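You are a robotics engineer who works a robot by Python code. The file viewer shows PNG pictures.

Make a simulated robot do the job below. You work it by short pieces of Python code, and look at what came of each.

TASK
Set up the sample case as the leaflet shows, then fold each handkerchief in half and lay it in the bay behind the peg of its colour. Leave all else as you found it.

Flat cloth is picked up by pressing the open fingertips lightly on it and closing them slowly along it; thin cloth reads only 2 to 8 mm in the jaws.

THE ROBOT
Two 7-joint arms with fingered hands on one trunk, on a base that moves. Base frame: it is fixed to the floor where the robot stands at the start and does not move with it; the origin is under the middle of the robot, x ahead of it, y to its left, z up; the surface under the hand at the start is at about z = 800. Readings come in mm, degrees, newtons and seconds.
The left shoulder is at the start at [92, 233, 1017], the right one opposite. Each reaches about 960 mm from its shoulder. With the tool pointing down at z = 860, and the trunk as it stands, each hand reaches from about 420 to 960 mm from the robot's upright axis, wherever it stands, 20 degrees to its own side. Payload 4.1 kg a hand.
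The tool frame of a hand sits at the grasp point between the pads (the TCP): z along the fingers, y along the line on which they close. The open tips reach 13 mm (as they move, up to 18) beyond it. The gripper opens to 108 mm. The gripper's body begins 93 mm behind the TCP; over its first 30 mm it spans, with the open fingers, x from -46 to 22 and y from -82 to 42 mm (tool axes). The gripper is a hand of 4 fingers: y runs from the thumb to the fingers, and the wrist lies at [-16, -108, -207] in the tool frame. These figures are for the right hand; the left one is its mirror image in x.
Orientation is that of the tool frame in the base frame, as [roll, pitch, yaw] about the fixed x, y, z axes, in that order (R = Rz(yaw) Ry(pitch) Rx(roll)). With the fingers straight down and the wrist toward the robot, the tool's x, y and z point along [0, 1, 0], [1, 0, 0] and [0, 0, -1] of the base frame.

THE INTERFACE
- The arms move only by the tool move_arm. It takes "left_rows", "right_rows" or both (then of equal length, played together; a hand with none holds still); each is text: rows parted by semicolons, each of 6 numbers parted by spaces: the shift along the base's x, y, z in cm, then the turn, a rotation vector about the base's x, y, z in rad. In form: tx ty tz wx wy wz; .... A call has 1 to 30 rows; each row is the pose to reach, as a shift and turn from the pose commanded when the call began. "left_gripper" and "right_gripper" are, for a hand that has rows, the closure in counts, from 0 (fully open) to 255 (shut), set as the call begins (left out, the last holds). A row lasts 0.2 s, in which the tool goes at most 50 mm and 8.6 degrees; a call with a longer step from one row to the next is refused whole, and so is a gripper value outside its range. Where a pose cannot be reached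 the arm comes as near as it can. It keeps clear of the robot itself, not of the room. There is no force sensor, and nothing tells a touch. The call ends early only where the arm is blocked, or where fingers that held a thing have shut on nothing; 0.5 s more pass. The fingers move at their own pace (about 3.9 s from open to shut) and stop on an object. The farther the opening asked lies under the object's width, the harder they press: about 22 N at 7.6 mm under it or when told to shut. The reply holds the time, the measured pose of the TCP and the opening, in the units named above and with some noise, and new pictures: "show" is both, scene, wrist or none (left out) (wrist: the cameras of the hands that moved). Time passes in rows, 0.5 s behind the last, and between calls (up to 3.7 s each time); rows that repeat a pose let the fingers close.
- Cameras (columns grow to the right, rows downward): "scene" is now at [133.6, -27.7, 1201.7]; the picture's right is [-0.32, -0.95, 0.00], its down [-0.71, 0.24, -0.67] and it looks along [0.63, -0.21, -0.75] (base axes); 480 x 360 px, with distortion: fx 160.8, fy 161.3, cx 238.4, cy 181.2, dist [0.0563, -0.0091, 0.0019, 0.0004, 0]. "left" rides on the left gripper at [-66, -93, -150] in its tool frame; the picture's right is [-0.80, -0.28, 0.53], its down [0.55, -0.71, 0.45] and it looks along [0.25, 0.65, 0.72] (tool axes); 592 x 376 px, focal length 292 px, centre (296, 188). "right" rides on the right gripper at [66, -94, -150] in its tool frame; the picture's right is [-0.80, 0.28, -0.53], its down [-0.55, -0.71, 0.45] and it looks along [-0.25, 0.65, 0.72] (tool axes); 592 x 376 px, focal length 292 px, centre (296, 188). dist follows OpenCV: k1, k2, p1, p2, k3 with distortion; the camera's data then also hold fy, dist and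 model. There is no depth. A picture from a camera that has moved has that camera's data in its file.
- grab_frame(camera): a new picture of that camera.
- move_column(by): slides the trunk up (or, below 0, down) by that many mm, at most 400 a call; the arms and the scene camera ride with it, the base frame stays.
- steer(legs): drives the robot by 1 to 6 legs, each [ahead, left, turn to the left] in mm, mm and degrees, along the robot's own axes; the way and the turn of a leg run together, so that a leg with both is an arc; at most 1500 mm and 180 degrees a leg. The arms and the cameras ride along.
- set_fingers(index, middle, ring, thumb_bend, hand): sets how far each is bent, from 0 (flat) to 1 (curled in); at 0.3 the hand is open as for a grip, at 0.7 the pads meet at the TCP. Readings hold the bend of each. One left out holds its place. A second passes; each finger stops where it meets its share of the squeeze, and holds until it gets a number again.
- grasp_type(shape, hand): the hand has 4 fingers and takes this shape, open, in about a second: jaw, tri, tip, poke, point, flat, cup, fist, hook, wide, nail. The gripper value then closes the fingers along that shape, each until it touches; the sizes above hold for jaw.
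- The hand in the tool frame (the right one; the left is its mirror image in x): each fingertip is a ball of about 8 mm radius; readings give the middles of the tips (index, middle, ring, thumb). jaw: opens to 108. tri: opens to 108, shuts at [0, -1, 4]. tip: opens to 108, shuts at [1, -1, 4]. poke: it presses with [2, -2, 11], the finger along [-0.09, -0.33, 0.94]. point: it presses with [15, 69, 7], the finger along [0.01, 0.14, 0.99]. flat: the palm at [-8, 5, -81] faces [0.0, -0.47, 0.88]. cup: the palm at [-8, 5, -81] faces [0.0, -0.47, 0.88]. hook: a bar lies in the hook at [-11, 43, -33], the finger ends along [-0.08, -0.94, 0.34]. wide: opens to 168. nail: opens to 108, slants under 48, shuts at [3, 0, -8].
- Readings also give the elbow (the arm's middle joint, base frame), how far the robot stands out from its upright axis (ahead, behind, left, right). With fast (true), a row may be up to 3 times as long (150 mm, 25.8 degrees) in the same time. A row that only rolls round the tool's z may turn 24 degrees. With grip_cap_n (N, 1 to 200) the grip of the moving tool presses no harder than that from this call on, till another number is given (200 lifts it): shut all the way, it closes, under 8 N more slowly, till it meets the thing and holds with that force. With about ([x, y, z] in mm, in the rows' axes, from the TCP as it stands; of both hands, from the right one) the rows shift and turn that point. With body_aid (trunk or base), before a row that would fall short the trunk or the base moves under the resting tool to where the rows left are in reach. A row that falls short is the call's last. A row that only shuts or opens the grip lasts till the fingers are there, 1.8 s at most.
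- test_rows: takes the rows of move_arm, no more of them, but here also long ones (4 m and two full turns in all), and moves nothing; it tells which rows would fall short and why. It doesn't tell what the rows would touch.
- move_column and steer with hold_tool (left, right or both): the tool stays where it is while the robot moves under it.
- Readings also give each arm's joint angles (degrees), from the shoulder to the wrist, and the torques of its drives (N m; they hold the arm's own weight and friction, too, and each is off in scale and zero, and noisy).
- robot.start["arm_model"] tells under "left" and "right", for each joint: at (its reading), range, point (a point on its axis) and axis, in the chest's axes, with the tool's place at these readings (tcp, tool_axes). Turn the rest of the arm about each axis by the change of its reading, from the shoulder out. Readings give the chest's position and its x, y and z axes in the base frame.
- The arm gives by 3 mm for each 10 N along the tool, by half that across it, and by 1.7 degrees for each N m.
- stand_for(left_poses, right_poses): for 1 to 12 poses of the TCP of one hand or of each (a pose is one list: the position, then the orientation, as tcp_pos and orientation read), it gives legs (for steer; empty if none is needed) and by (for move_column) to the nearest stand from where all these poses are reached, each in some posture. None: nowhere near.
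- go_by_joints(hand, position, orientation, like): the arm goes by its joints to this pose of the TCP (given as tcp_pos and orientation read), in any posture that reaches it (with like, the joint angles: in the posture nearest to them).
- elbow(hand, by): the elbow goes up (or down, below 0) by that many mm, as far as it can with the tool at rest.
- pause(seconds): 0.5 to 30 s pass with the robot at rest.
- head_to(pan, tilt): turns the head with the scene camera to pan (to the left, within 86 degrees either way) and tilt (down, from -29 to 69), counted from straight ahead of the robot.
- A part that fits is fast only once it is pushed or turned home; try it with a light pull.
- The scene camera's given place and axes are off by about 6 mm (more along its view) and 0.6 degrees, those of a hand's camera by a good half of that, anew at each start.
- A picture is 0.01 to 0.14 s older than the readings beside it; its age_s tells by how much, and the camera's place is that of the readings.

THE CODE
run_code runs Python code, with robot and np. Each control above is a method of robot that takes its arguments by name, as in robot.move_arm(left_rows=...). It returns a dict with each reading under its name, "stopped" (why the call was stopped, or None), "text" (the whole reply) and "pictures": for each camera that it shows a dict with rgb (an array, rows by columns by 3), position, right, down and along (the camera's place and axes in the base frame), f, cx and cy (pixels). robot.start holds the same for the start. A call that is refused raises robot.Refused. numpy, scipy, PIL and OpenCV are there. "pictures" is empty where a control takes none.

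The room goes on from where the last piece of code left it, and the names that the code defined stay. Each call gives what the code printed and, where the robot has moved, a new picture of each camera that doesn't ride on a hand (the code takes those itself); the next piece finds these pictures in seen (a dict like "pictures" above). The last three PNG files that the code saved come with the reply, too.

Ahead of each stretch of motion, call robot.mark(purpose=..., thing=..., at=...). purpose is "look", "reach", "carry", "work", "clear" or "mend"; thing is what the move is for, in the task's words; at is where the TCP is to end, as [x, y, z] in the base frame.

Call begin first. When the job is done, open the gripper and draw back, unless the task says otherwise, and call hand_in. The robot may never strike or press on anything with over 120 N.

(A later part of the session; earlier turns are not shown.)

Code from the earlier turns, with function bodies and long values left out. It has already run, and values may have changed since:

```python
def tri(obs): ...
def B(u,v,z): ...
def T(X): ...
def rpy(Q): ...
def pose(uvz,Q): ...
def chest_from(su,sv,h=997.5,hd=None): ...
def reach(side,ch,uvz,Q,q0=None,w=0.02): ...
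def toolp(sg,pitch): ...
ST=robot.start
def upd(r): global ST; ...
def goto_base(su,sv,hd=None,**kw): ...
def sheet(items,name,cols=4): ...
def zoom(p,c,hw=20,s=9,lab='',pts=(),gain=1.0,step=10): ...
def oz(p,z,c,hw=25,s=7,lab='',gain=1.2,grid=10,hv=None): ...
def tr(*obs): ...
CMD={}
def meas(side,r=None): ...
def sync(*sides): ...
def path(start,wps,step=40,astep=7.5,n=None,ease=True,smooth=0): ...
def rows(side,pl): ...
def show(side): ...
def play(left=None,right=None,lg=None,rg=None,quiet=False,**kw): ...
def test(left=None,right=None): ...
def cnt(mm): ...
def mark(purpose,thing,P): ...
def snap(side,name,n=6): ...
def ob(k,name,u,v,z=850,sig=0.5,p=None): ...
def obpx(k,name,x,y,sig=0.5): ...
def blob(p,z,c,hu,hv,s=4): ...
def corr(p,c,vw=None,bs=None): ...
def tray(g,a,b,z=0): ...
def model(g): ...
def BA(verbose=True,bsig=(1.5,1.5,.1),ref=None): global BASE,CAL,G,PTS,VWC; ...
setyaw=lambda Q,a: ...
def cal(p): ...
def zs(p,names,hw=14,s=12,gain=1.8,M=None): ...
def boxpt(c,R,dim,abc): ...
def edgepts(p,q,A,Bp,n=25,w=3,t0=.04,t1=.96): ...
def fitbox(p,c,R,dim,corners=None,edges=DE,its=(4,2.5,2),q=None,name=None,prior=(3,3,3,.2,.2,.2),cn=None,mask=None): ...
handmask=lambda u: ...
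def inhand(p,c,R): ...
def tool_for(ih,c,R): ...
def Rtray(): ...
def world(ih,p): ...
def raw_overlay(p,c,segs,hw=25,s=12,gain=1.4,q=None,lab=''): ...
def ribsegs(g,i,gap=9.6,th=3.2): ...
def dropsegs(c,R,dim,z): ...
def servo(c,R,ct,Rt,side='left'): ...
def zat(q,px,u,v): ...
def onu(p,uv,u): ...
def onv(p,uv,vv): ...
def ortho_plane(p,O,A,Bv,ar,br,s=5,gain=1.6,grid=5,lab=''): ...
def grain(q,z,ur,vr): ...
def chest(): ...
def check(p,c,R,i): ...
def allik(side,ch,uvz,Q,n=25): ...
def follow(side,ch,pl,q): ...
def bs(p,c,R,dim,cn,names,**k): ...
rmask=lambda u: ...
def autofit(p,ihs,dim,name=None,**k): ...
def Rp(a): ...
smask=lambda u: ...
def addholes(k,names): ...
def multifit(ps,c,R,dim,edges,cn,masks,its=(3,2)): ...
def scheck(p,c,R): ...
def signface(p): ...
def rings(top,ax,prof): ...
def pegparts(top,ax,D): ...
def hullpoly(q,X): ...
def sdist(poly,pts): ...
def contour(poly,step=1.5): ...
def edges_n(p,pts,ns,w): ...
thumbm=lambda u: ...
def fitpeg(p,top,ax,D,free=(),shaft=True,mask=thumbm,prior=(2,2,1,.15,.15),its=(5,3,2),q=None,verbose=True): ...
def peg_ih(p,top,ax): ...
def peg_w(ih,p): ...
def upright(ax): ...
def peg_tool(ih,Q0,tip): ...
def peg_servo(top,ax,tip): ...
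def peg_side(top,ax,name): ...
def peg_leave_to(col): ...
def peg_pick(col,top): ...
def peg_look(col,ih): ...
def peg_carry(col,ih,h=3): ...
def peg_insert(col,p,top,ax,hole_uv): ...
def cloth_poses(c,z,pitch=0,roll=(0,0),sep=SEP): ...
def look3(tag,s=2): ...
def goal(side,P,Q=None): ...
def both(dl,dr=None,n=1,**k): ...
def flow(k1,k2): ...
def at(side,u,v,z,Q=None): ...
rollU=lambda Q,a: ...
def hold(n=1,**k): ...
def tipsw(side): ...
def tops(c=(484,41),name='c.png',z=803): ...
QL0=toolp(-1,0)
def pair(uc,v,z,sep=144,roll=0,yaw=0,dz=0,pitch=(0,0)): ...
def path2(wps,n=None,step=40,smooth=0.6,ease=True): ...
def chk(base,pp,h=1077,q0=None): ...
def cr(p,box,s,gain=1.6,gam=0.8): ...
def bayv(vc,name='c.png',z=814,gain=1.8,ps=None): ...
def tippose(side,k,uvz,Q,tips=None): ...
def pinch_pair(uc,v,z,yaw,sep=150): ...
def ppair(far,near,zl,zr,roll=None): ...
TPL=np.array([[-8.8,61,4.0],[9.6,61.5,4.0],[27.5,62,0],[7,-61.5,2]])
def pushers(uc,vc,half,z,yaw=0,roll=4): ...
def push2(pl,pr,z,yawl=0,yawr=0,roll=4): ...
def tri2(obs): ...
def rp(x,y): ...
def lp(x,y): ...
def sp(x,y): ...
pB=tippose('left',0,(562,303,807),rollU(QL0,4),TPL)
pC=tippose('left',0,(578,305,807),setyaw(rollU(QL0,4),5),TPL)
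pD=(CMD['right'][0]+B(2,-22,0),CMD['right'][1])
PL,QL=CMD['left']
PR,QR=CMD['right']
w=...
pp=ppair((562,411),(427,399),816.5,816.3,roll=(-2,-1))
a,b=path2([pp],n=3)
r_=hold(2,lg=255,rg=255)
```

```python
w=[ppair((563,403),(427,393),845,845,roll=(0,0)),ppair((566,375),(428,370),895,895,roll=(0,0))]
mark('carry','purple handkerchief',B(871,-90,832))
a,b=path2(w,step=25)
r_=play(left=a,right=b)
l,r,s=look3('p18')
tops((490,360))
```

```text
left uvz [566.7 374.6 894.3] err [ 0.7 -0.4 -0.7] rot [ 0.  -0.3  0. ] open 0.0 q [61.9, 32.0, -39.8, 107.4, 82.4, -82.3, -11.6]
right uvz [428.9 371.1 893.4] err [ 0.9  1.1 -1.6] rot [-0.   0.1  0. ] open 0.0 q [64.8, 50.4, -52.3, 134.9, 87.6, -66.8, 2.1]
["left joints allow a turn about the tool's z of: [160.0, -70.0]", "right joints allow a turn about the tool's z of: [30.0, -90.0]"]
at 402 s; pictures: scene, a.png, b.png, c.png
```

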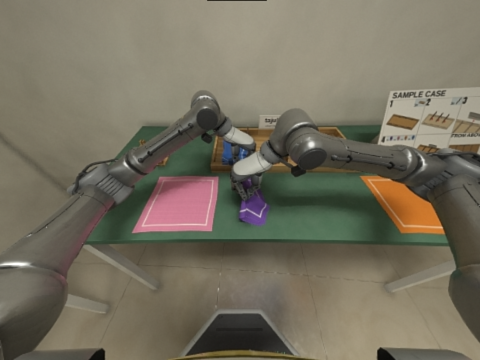

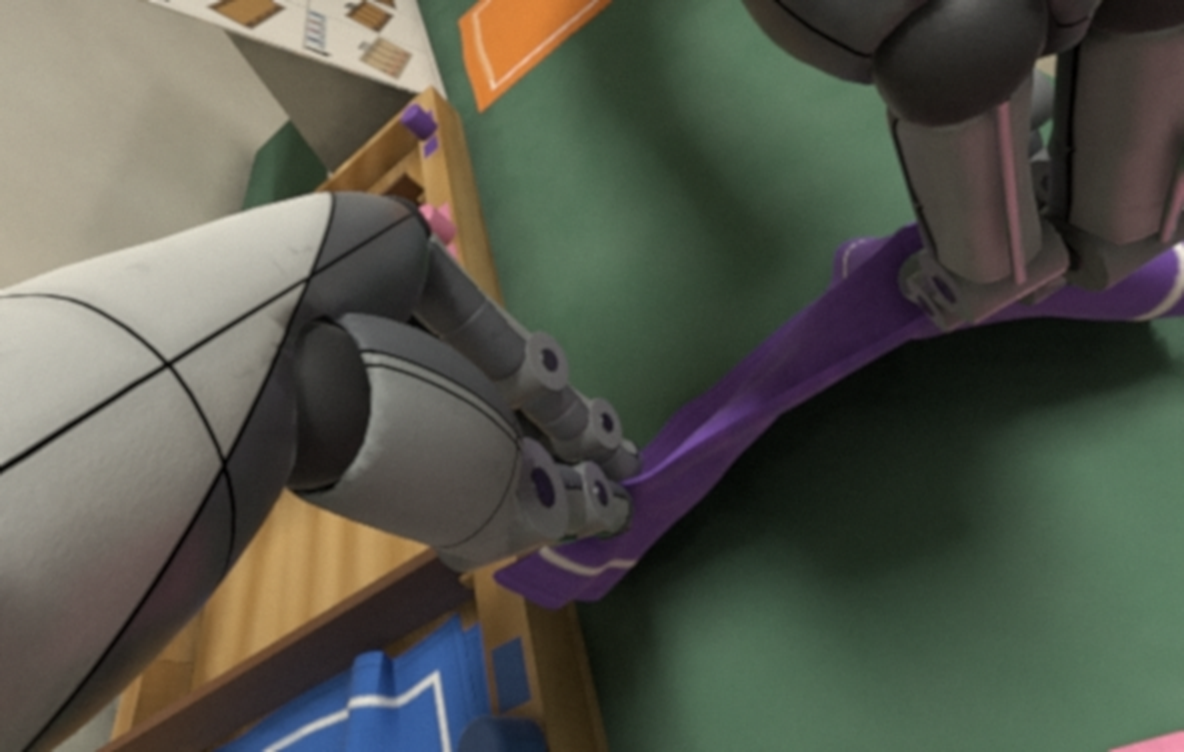

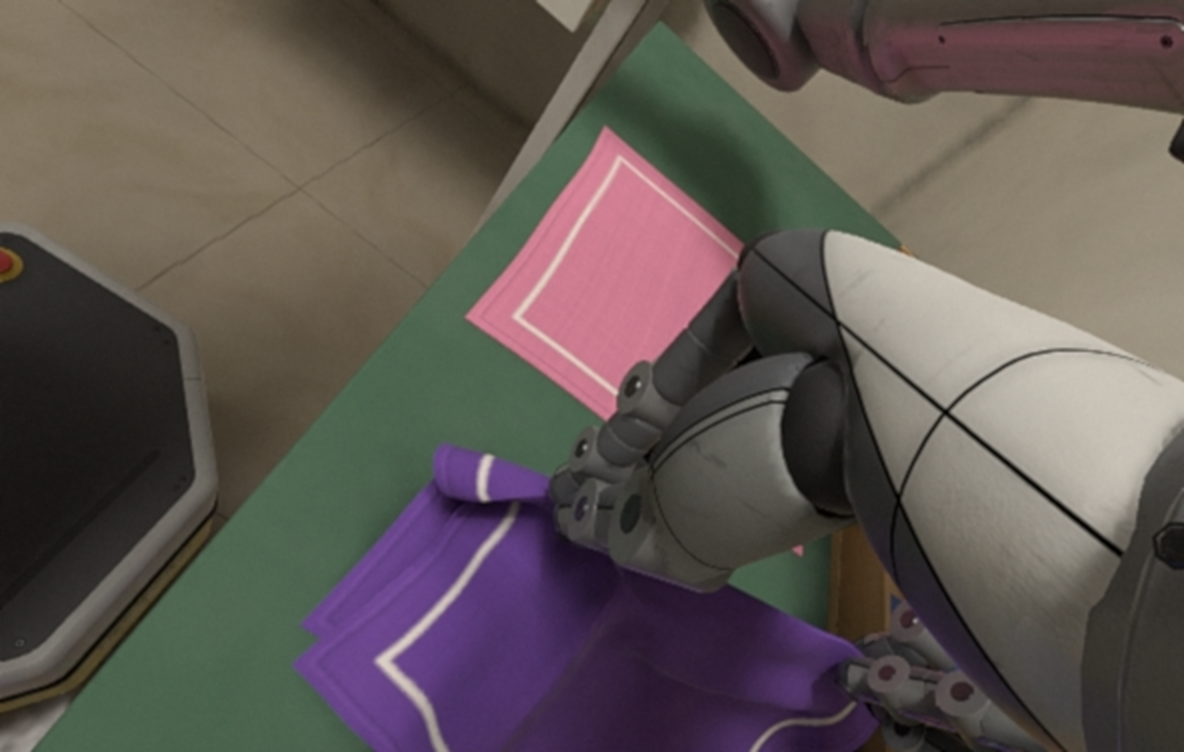

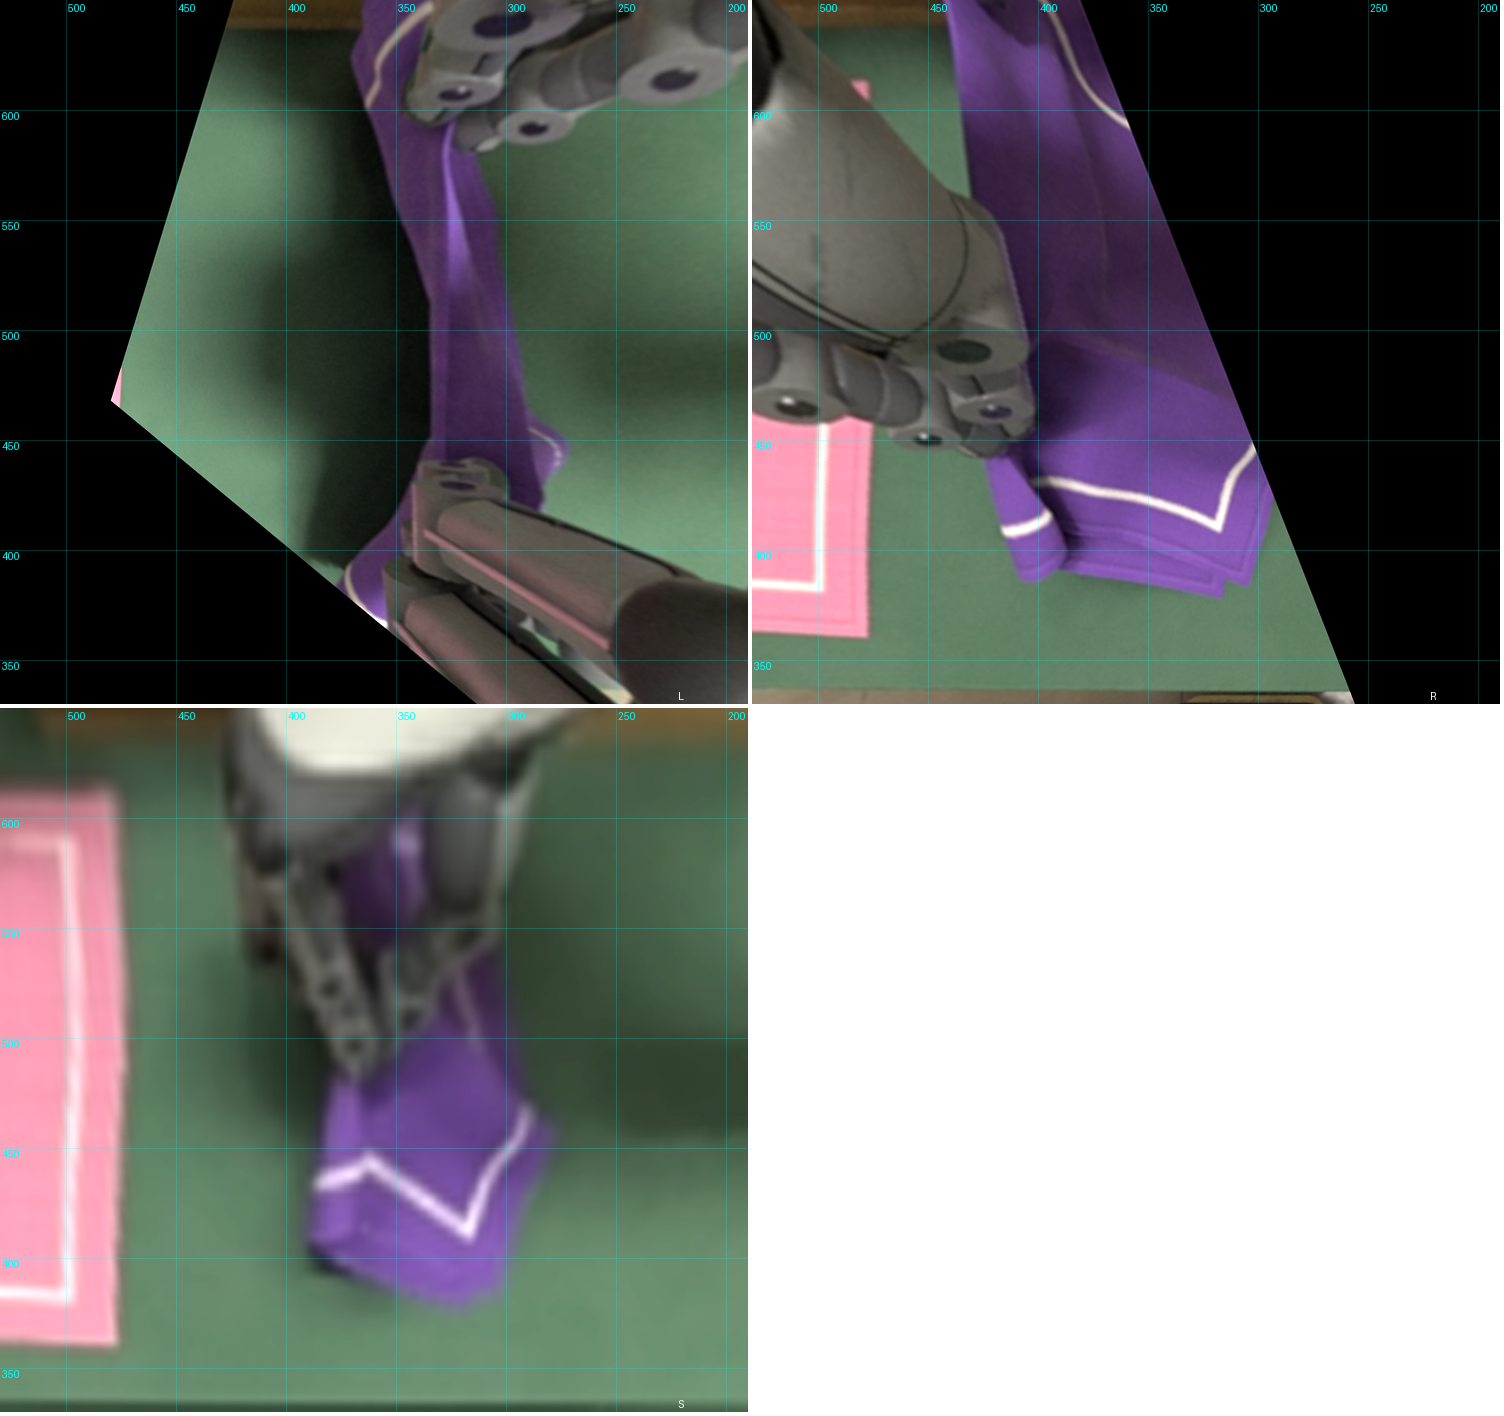

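```python
print(ST['right_elbow'] if 'right_elbow' in ST else [k for k in ST])
zz=np.linspace(803,1066,60); vv=np.linspace(-615,-180,80)
LEAF=np.array([[643+0.547*(z-803),v,z] for z in zz for v in vv])
LEAF=np.r_[LEAF,np.array([[931-0.547*(z-803),v,z] for z in zz for v in vv])]
def leafclear(side,P,Q):
    sx=1 if side=='right' else -1
    pts=[((-16,-108,-207),45),((66,-94,-150),28),((-12,-45,-110),42),((-12,-75,-155),40),((0,-50,-65),18),((-15,20,-90),32),((0,-40,-25),12),((-30,40,-50),14)]
    return [round(float(np.min(np.linalg.norm(LEAF-T(P+Q@(np.array(p)*[sx,1,1])),axis=1))-rad)) for p,rad in pts]
LAY=[(70,985,0,0,0),(70,942,0,0,0),(19,898,0,0,0),(-35,886,3,-2,4),(-104,870,6,-8,12),(-94,834,7,-6,14)]
lw=[pair(799,v,z,sep=142,roll=(al,ar),pitch=(0,pi)) for v,z,al,ar,pi in LAY]
for w,L in zip(lw,LAY):
    print(L,leafclear('left',*w[0]),leafclear('right',*w[1]),[(np.round(q).astype(int).tolist(),round(float(e),1)) for q,e in chk((112,-10),w)])
```

```text
[324.0, -192.0, 1024.0]
(70, 985, 0, 0, 0) [347, 323, 269, 307, 289, 215, 282, 212] [150, 183, 170, 156, 187, 241, 199, 276] [([80, 29, -33, 60, 92, -94, -45], 0.0), ([82, 31, -51, 95, 96, -74, -12], 0.0)]
(70, 942, 0, 0, 0) [336, 317, 263, 299, 285, 208, 279, 205] [125, 170, 166, 144, 183, 239, 198, 276] [([76, 29, -34, 62, 91, -91, -46], 0.0), ([78, 31, -53, 96, 93, -71, -13], 0.0)]
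(19, 898, 0, 0, 0) [280, 265, 208, 245, 232, 153, 227, 151] [63, 118, 113, 89, 131, 187, 148, 227] [([75, 24, -37, 60, 89, -86, -46], 0.0), ([72, 37, -54, 100, 92, -70, -16], 0.0)]
(-35, 886, 3, -2, 4) [218, 203, 149, 184, 174, 95, 172, 94] [34, 90, 63, 45, 79, 136, 96, 176] [([78, 18, -41, 54, 86, -84, -45], 0.0), ([69, 43, -54, 107, 90, -69, -19], 0.0)]
(-104, 870, 6, -8, 12) [144, 126, 76, 110, 102, 26, 101, 27] [42, 83, 10, 19, 18, 77, 34, 114] [([85, 7, -44, 38, 85, -80, -48], 0.1), ([66, 52, -56, 115, 84, -68, -21], 0.0)]
(-94, 834, 7, -6, 14) [141, 134, 78, 110, 110, 26, 113, 27] [29, 67, 11, 8, 27, 84, 52, 127] [([82, 7, -46, 39, 84, -79, -49], 0.1), ([63, 51, -58, 115, 78, -63, -21], 0.0)]
at 402 s; pictures: none, as the robot has not moved
```

```python
LAY=[(70,985,0,0,0),(70,942,0,0,0),(19,898,0,-2,0),(-35,886,2,-8,5),(-102,870,4,-16,12),(-93,834,5,-14,14)]
lw=[pair(799,v,z,sep=141,roll=(al,ar),pitch=(0,pi)) for v,z,al,ar,pi in LAY]
for w,L in zip(lw,LAY):
    print(L,min(leafclear('left',*w[0])),leafclear('right',*w[1]),[(np.round(q).astype(int).tolist(),round(float(e),1)) for q,e in chk((118,-20),w)])
w=[pair(505,380,950,sep=140),pair(545,430,1015,sep=141)]
a,b=path2(w,step=35)
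r_=play(left=a,right=b)
l,r,s=look3('p19')
```

```text
(70, 985, 0, 0, 0) 212 [150, 183, 170, 156, 187, 241, 199, 276] [([78, 31, -33, 63, 93, -94, -44], 0.0), ([82, 31, -51, 95, 95, -74, -11], 0.0)]
(70, 942, 0, 0, 0) 205 [125, 170, 166, 144, 183, 239, 198, 276] [([75, 31, -34, 65, 92, -91, -45], 0.0), ([79, 30, -54, 96, 92, -71, -11], 0.0)]
(19, 898, 0, -2, 0) 150 [70, 122, 116, 94, 133, 190, 149, 229] [([73, 26, -37, 64, 89, -86, -45], 0.0), ([74, 35, -55, 101, 91, -71, -14], 0.0)]
(-35, 886, 2, -8, 5) 95 [54, 102, 75, 63, 87, 145, 98, 181] [([76, 20, -40, 59, 86, -84, -43], 0.0), ([73, 41, -57, 107, 87, -72, -15], 0.0)]
(-102, 870, 4, -16, 12) 30 [51, 89, 27, 34, 30, 90, 39, 123] [([81, 11, -44, 48, 84, -80, -44], 0.0), ([71, 48, -61, 114, 81, -74, -17], 0.0)]
(-93, 834, 5, -14, 14) 29 [39, 75, 28, 27, 37, 97, 55, 135] [([78, 11, -45, 48, 83, -79, -45], 0.0), ([68, 47, -63, 115, 75, -69, -16], 0.0)]
left uvz [ 616.4  430.8 1013.3] err [ 0.9  0.8 -1.7] rot [-0.1  0.  -0. ] open 0.0 q [73.3, 36.1, -32.0, 94.1, 95.9, -91.7, -20.1]
right uvz [ 475.7  432.4 1014. ] err [ 1.2  2.4 -1. ] rot [ 0.  -0.1  0.1] open 0.0 q [81.1, 42.5, -47.8, 120.1, 98.1, -73.1, 4.8]
["left joints allow a turn about the tool's z of: [80.0, -70.0]", "right joints allow a turn about the tool's z of: [150.0, -80.0]"]
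at 405 s; pictures: scene, a.png, b.png
```

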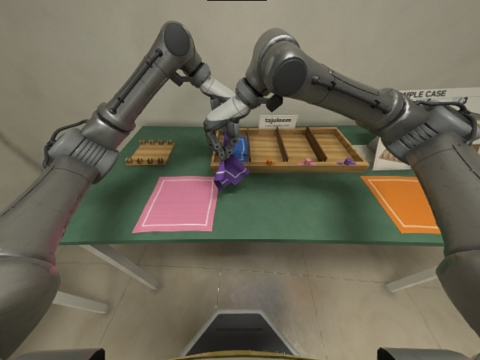

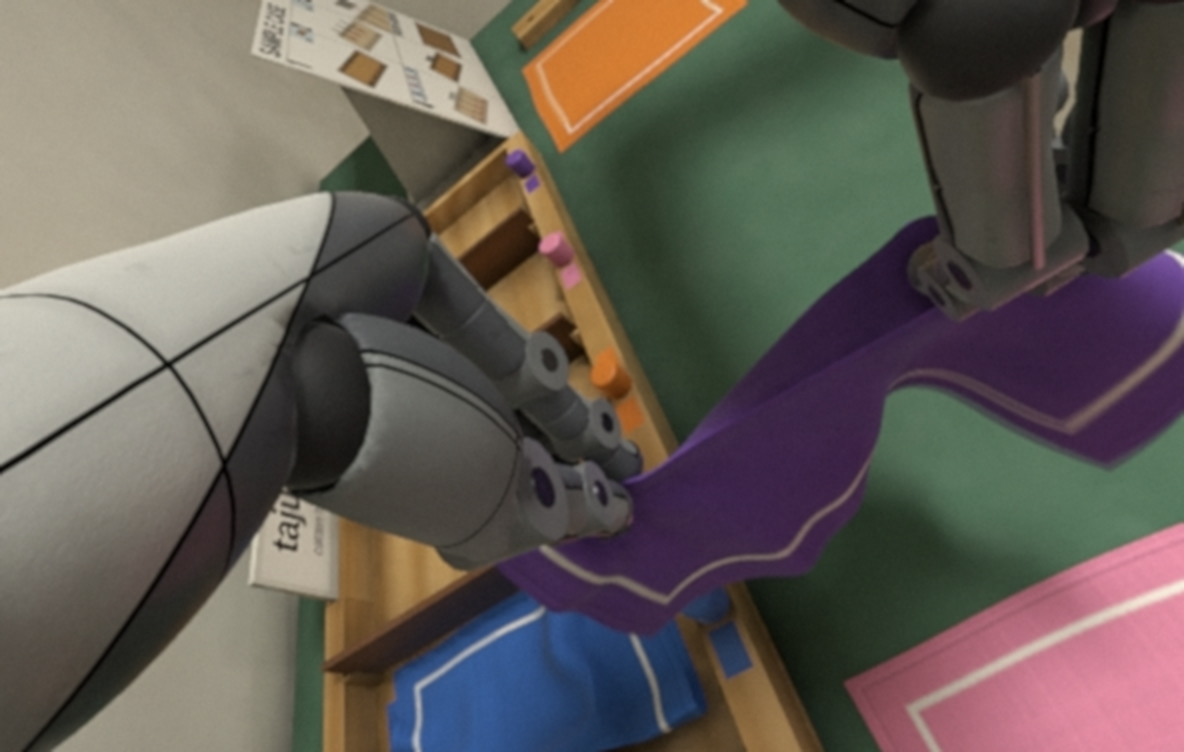

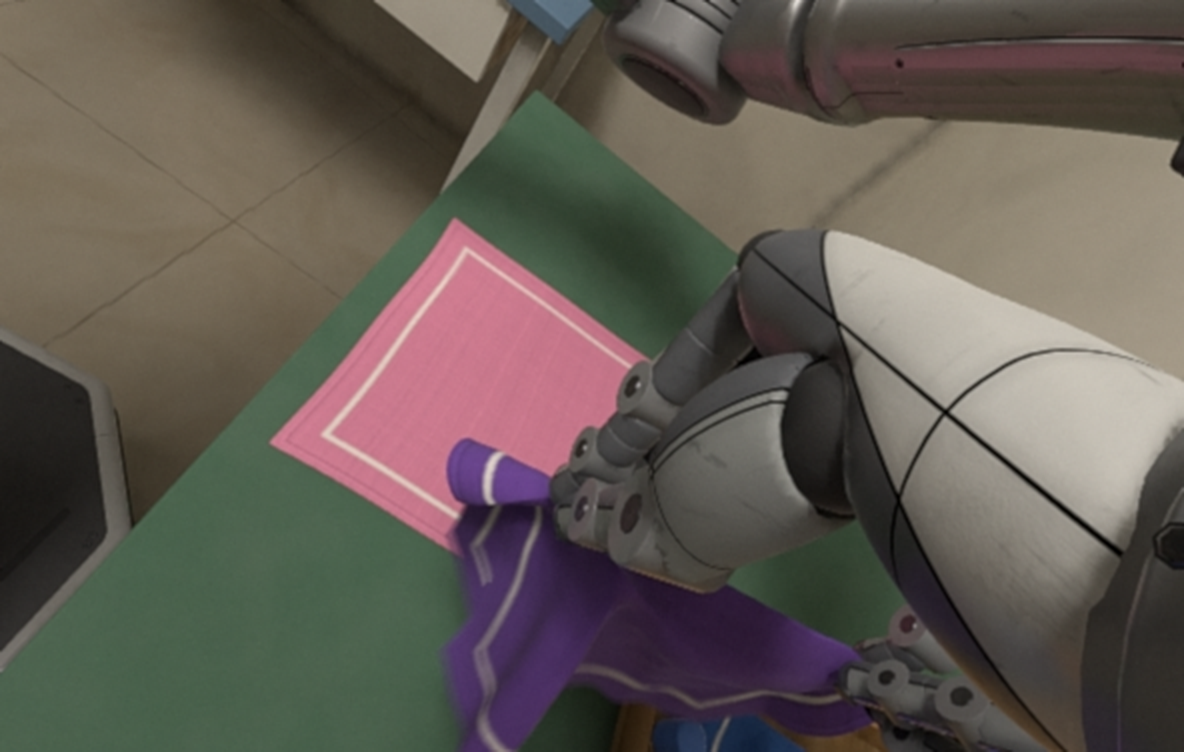

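```python
l,r,s=look3('p20')
cr(r,(150,170,520,376),3).save('b.png'); cr(l,(200,80,592,376),3).save('a.png');cr(s,(180,110,280,210),8).save('c.png')
print(tipsw('left').round(1),tipsw('right').round(1))
```

```text
[[ 605.6  428.7 1009.7]
 [ 623.6  426.3 1006.8]
 [ 643.8  429.9 1011.5]
 [ 615.3  439.  1009. ]] [[ 467.6  433.8 1010. ]
 [ 486.5  433.3 1008.9]
 [ 502.5  433.6 1013.8]
 [ 475.3  425.  1011. ]]
at 405 s; pictures: b.png, a.png, c.png
```

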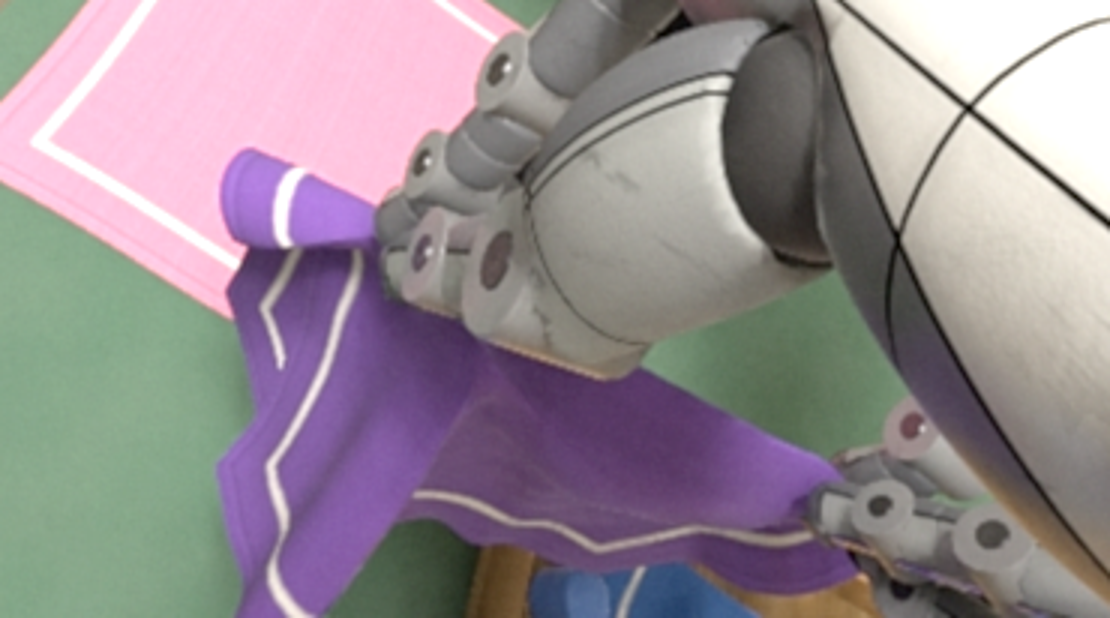

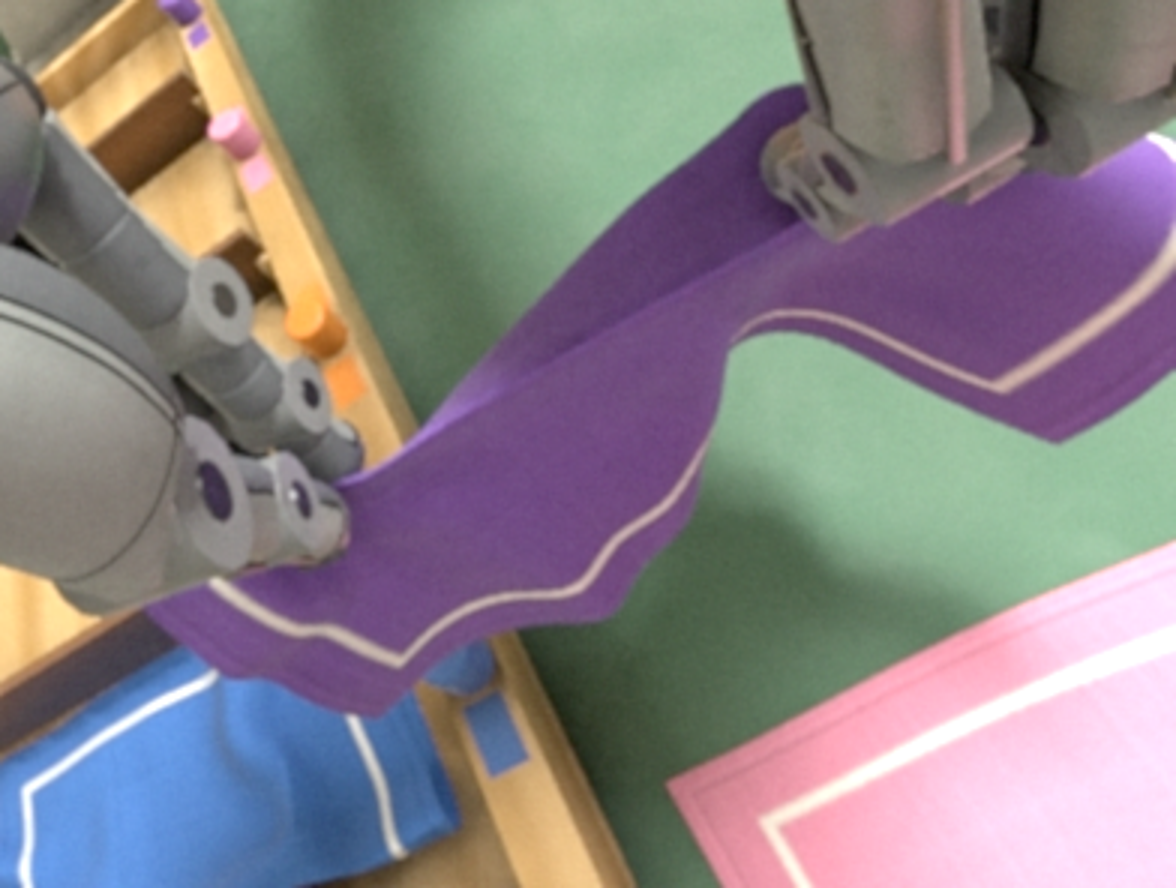

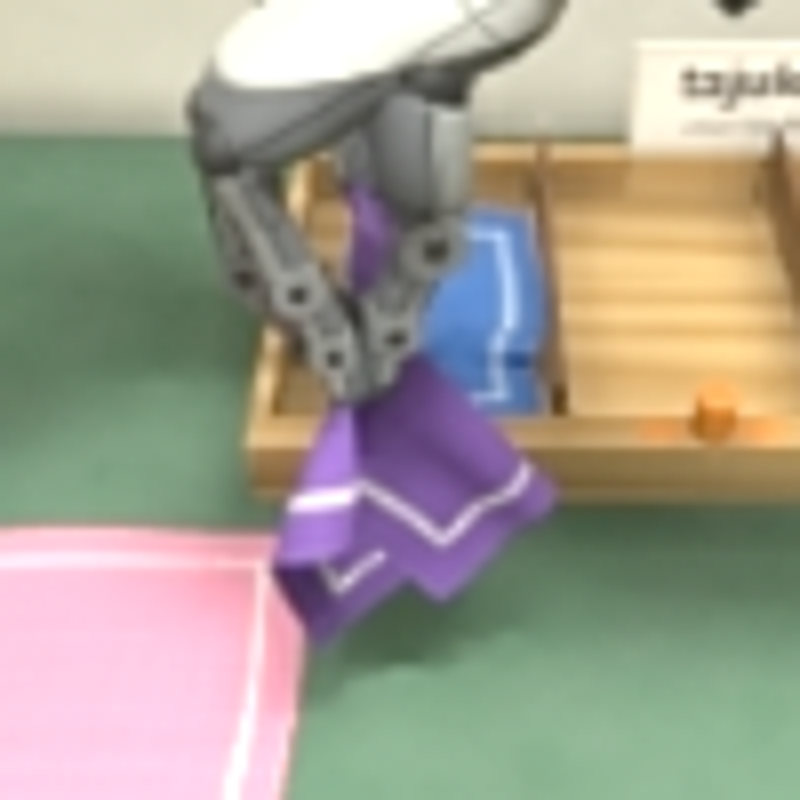

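```python
mark('carry','purple handkerchief',lw[-1][0][0])
r_=goto_base(118,-20); sync()
print(r_['stopped']); show('left'); show('right')
```

```text
base [120.6 -20.6] -19.8
None
left uvz [ 766.4   34.9 1014.2] err [0. 0. 0.] rot [0. 0. 0.] open 0.0 q [73.4, 36.1, -32.0, 94.2, 95.9, -91.8, -20.0]
right uvz [ 626.    32.9 1014.8] err [0. 0. 0.] rot [0. 0. 0.] open 0.0 q [81.1, 42.6, -47.8, 120.1, 98.0, -73.0, 4.9]
at 408 s; pictures: scene
```

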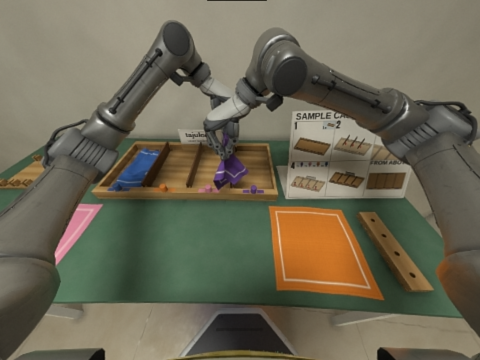

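```python
l,r,s=look3('p21')
sheet([oz(cal(p),z,(799,-20),hw=190,hv=200,s=1.8,lab=n+str(z),gain=1.5,grid=50) for p,n,z in((l,'L',842.5),(r,'R',842.5),(s,'S',842.5),(l,'L',861))],'c.png',2)
```

```text
at 409 s; pictures: a.png, b.png, c.png
```

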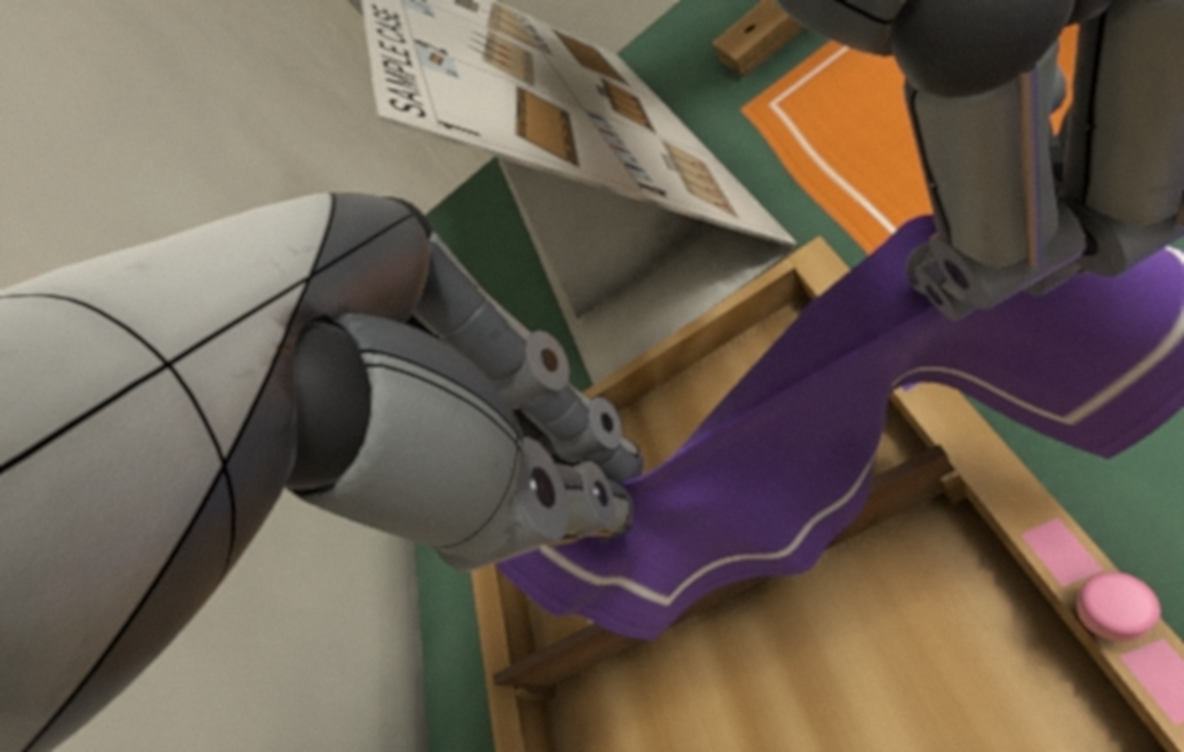

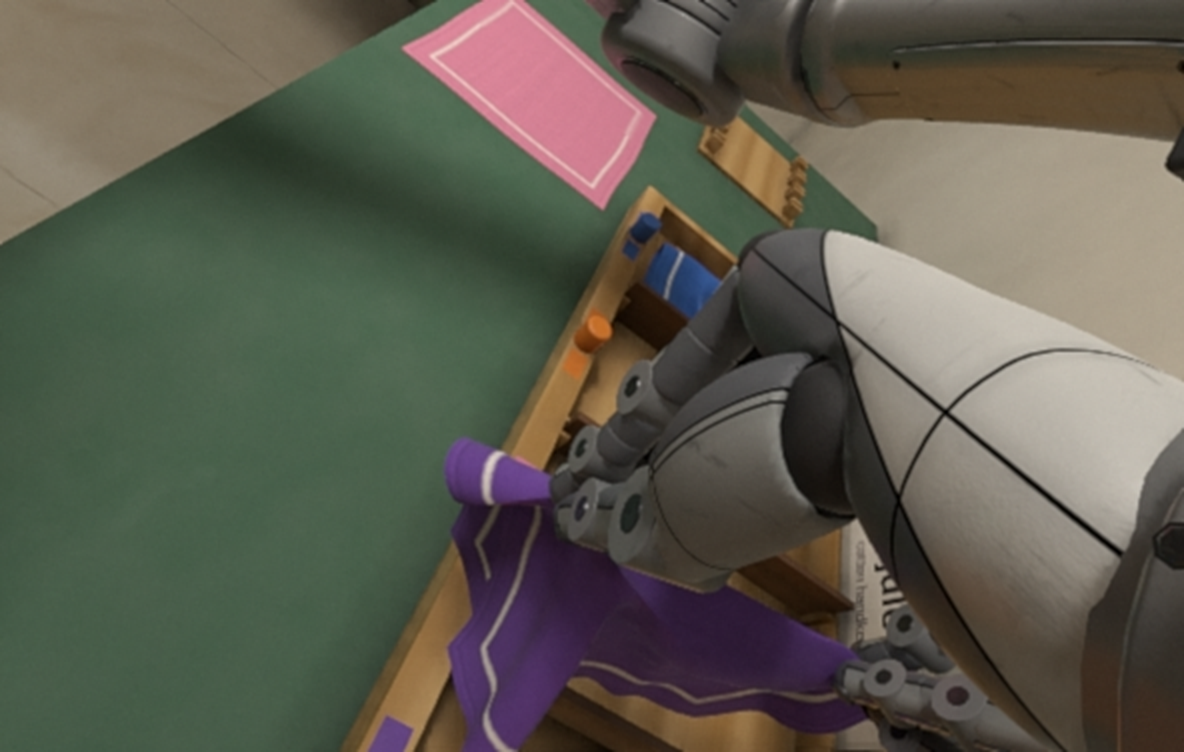

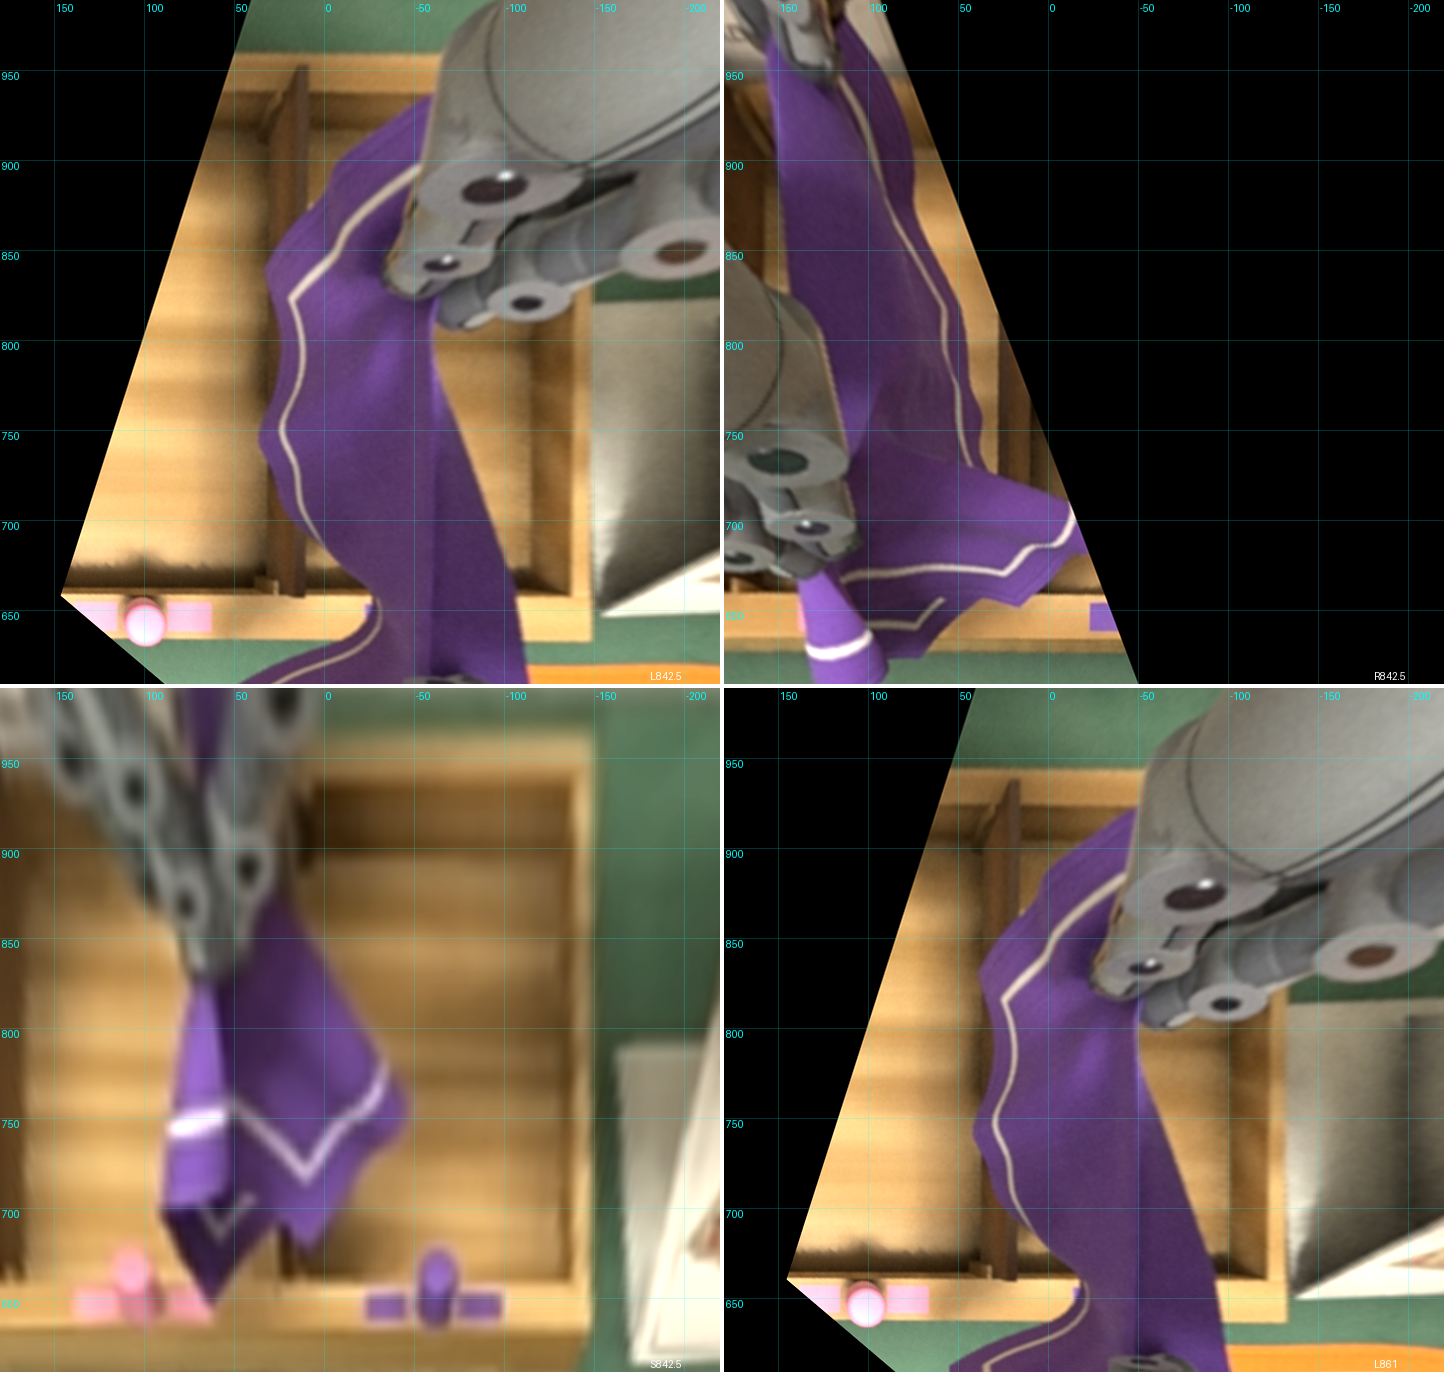

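```python
def lay(v,z,al=0,ar=0,pi=0,uc=799,sep=141): return pair(uc,v,z,sep=sep,roll=(al,ar),pitch=(0,pi))
w=[lay(85,1008,uc=775),lay(103,975),lay(100,932),lay(55,915),lay(19,900,0,-2,-4)]
a,b=path2(w,step=30); print(len(a))
r_=play(left=a,right=b)
l,r,s=look3('p22')
bayv(20,z=830)
```

```text
11
left uvz [869.2  18.1 899.7] err [-0.3 -0.9 -0.3] rot [0.1 0.1 0.1] open 0.0 q [74.2, 24.2, -36.7, 64.4, 88.3, -86.9, -43.6]
right uvz [728.9  18.7 900.4] err [ 0.4 -0.3  0.4] rot [ 0.1 -0.2  0.1] open 0.0 q [74.3, 37.4, -54.5, 100.5, 95.7, -71.5, -13.3]
["left joints allow a turn about the tool's z of: [20.0, -70.0]", "right joints allow a turn about the tool's z of: [120.0, -70.0]"]
at 412 s; pictures: scene, a.png, b.png, c.png
```

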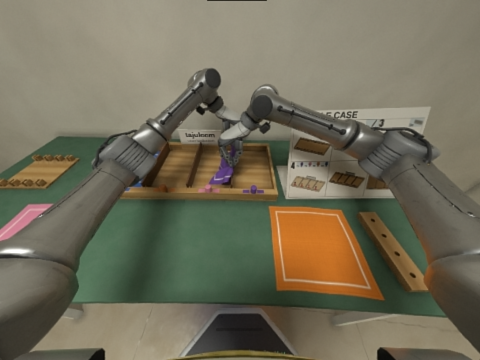

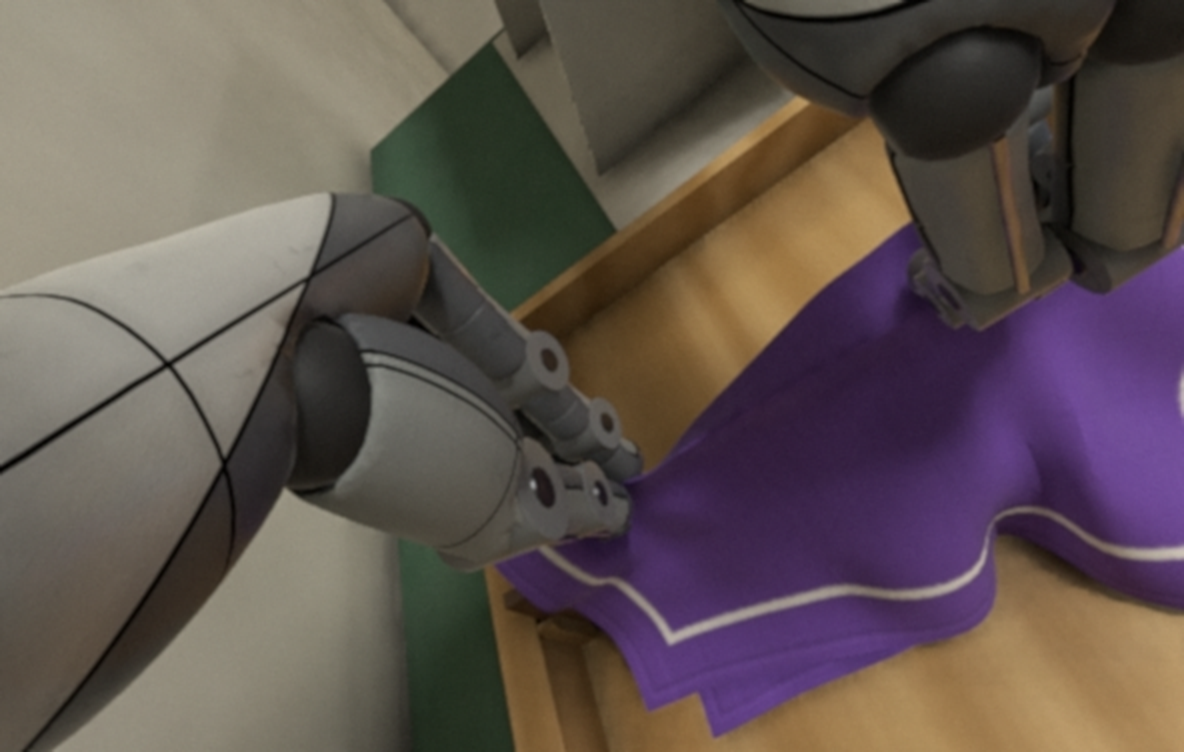

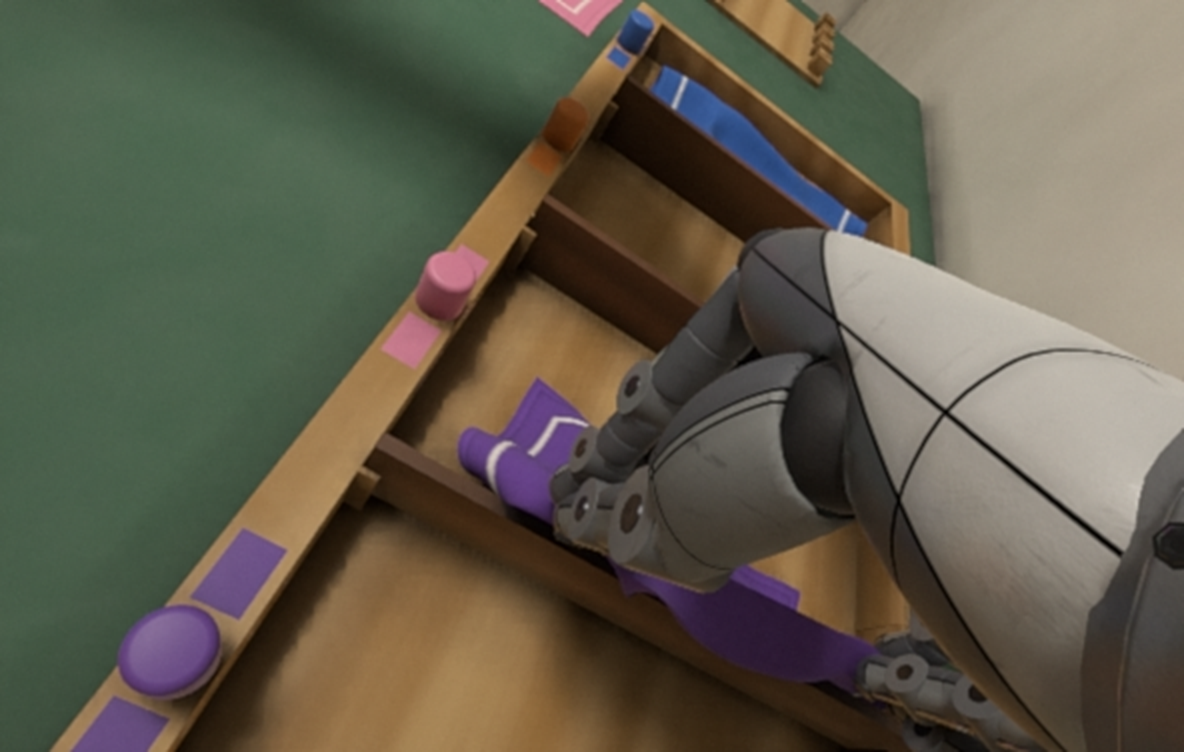

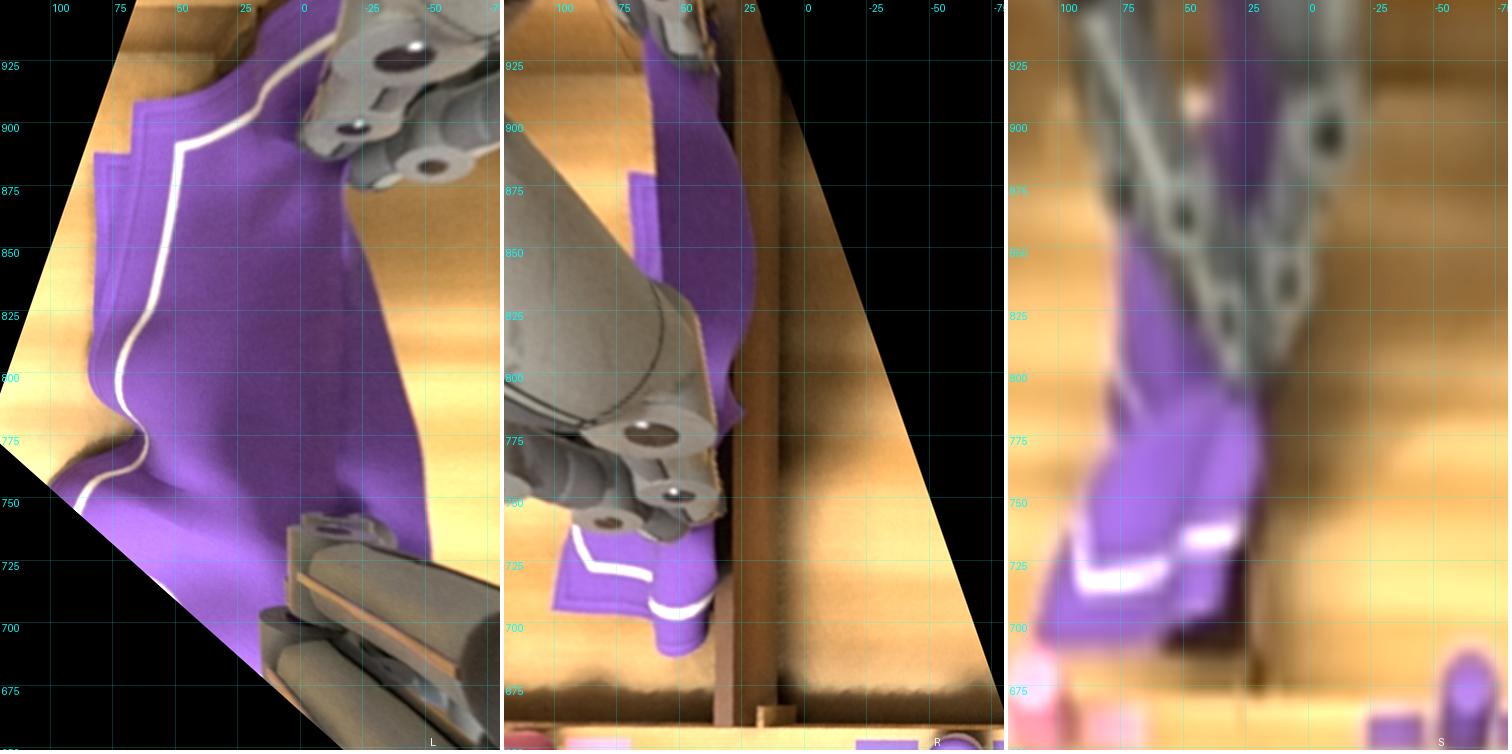

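```python
w=[lay(-10,885,0,-5,-4),lay(-45,872,2,-9,2),lay(-70,866,3,-12,7)]
a,b=path2(w,step=22); print(len(a))
r_=play(left=a,right=b)
l,r,s=look3('p23')
bayv(-10,z=845)
```

```text
6
left uvz [870.  -70.9 865.3] err [ 0.5 -0.9 -0.7] rot [-0.   0.1  0.1] open 0.0 q [77.9, 13.4, -40.9, 54.6, 83.1, -82.3, -43.0]
right uvz [729.  -70.6 865.9] err [ 0.5 -0.6 -0.1] rot [ 0.4 -0.1 -0. ] open 0.0 q [70.6, 47.0, -58.4, 112.5, 84.7, -73.0, -14.3]
["left joints allow a turn about the tool's z of: [10.0, -50.0]", "right joints allow a turn about the tool's z of: [150.0, -50.0]"]
at 414 s; pictures: scene, a.png, b.png, c.png
```

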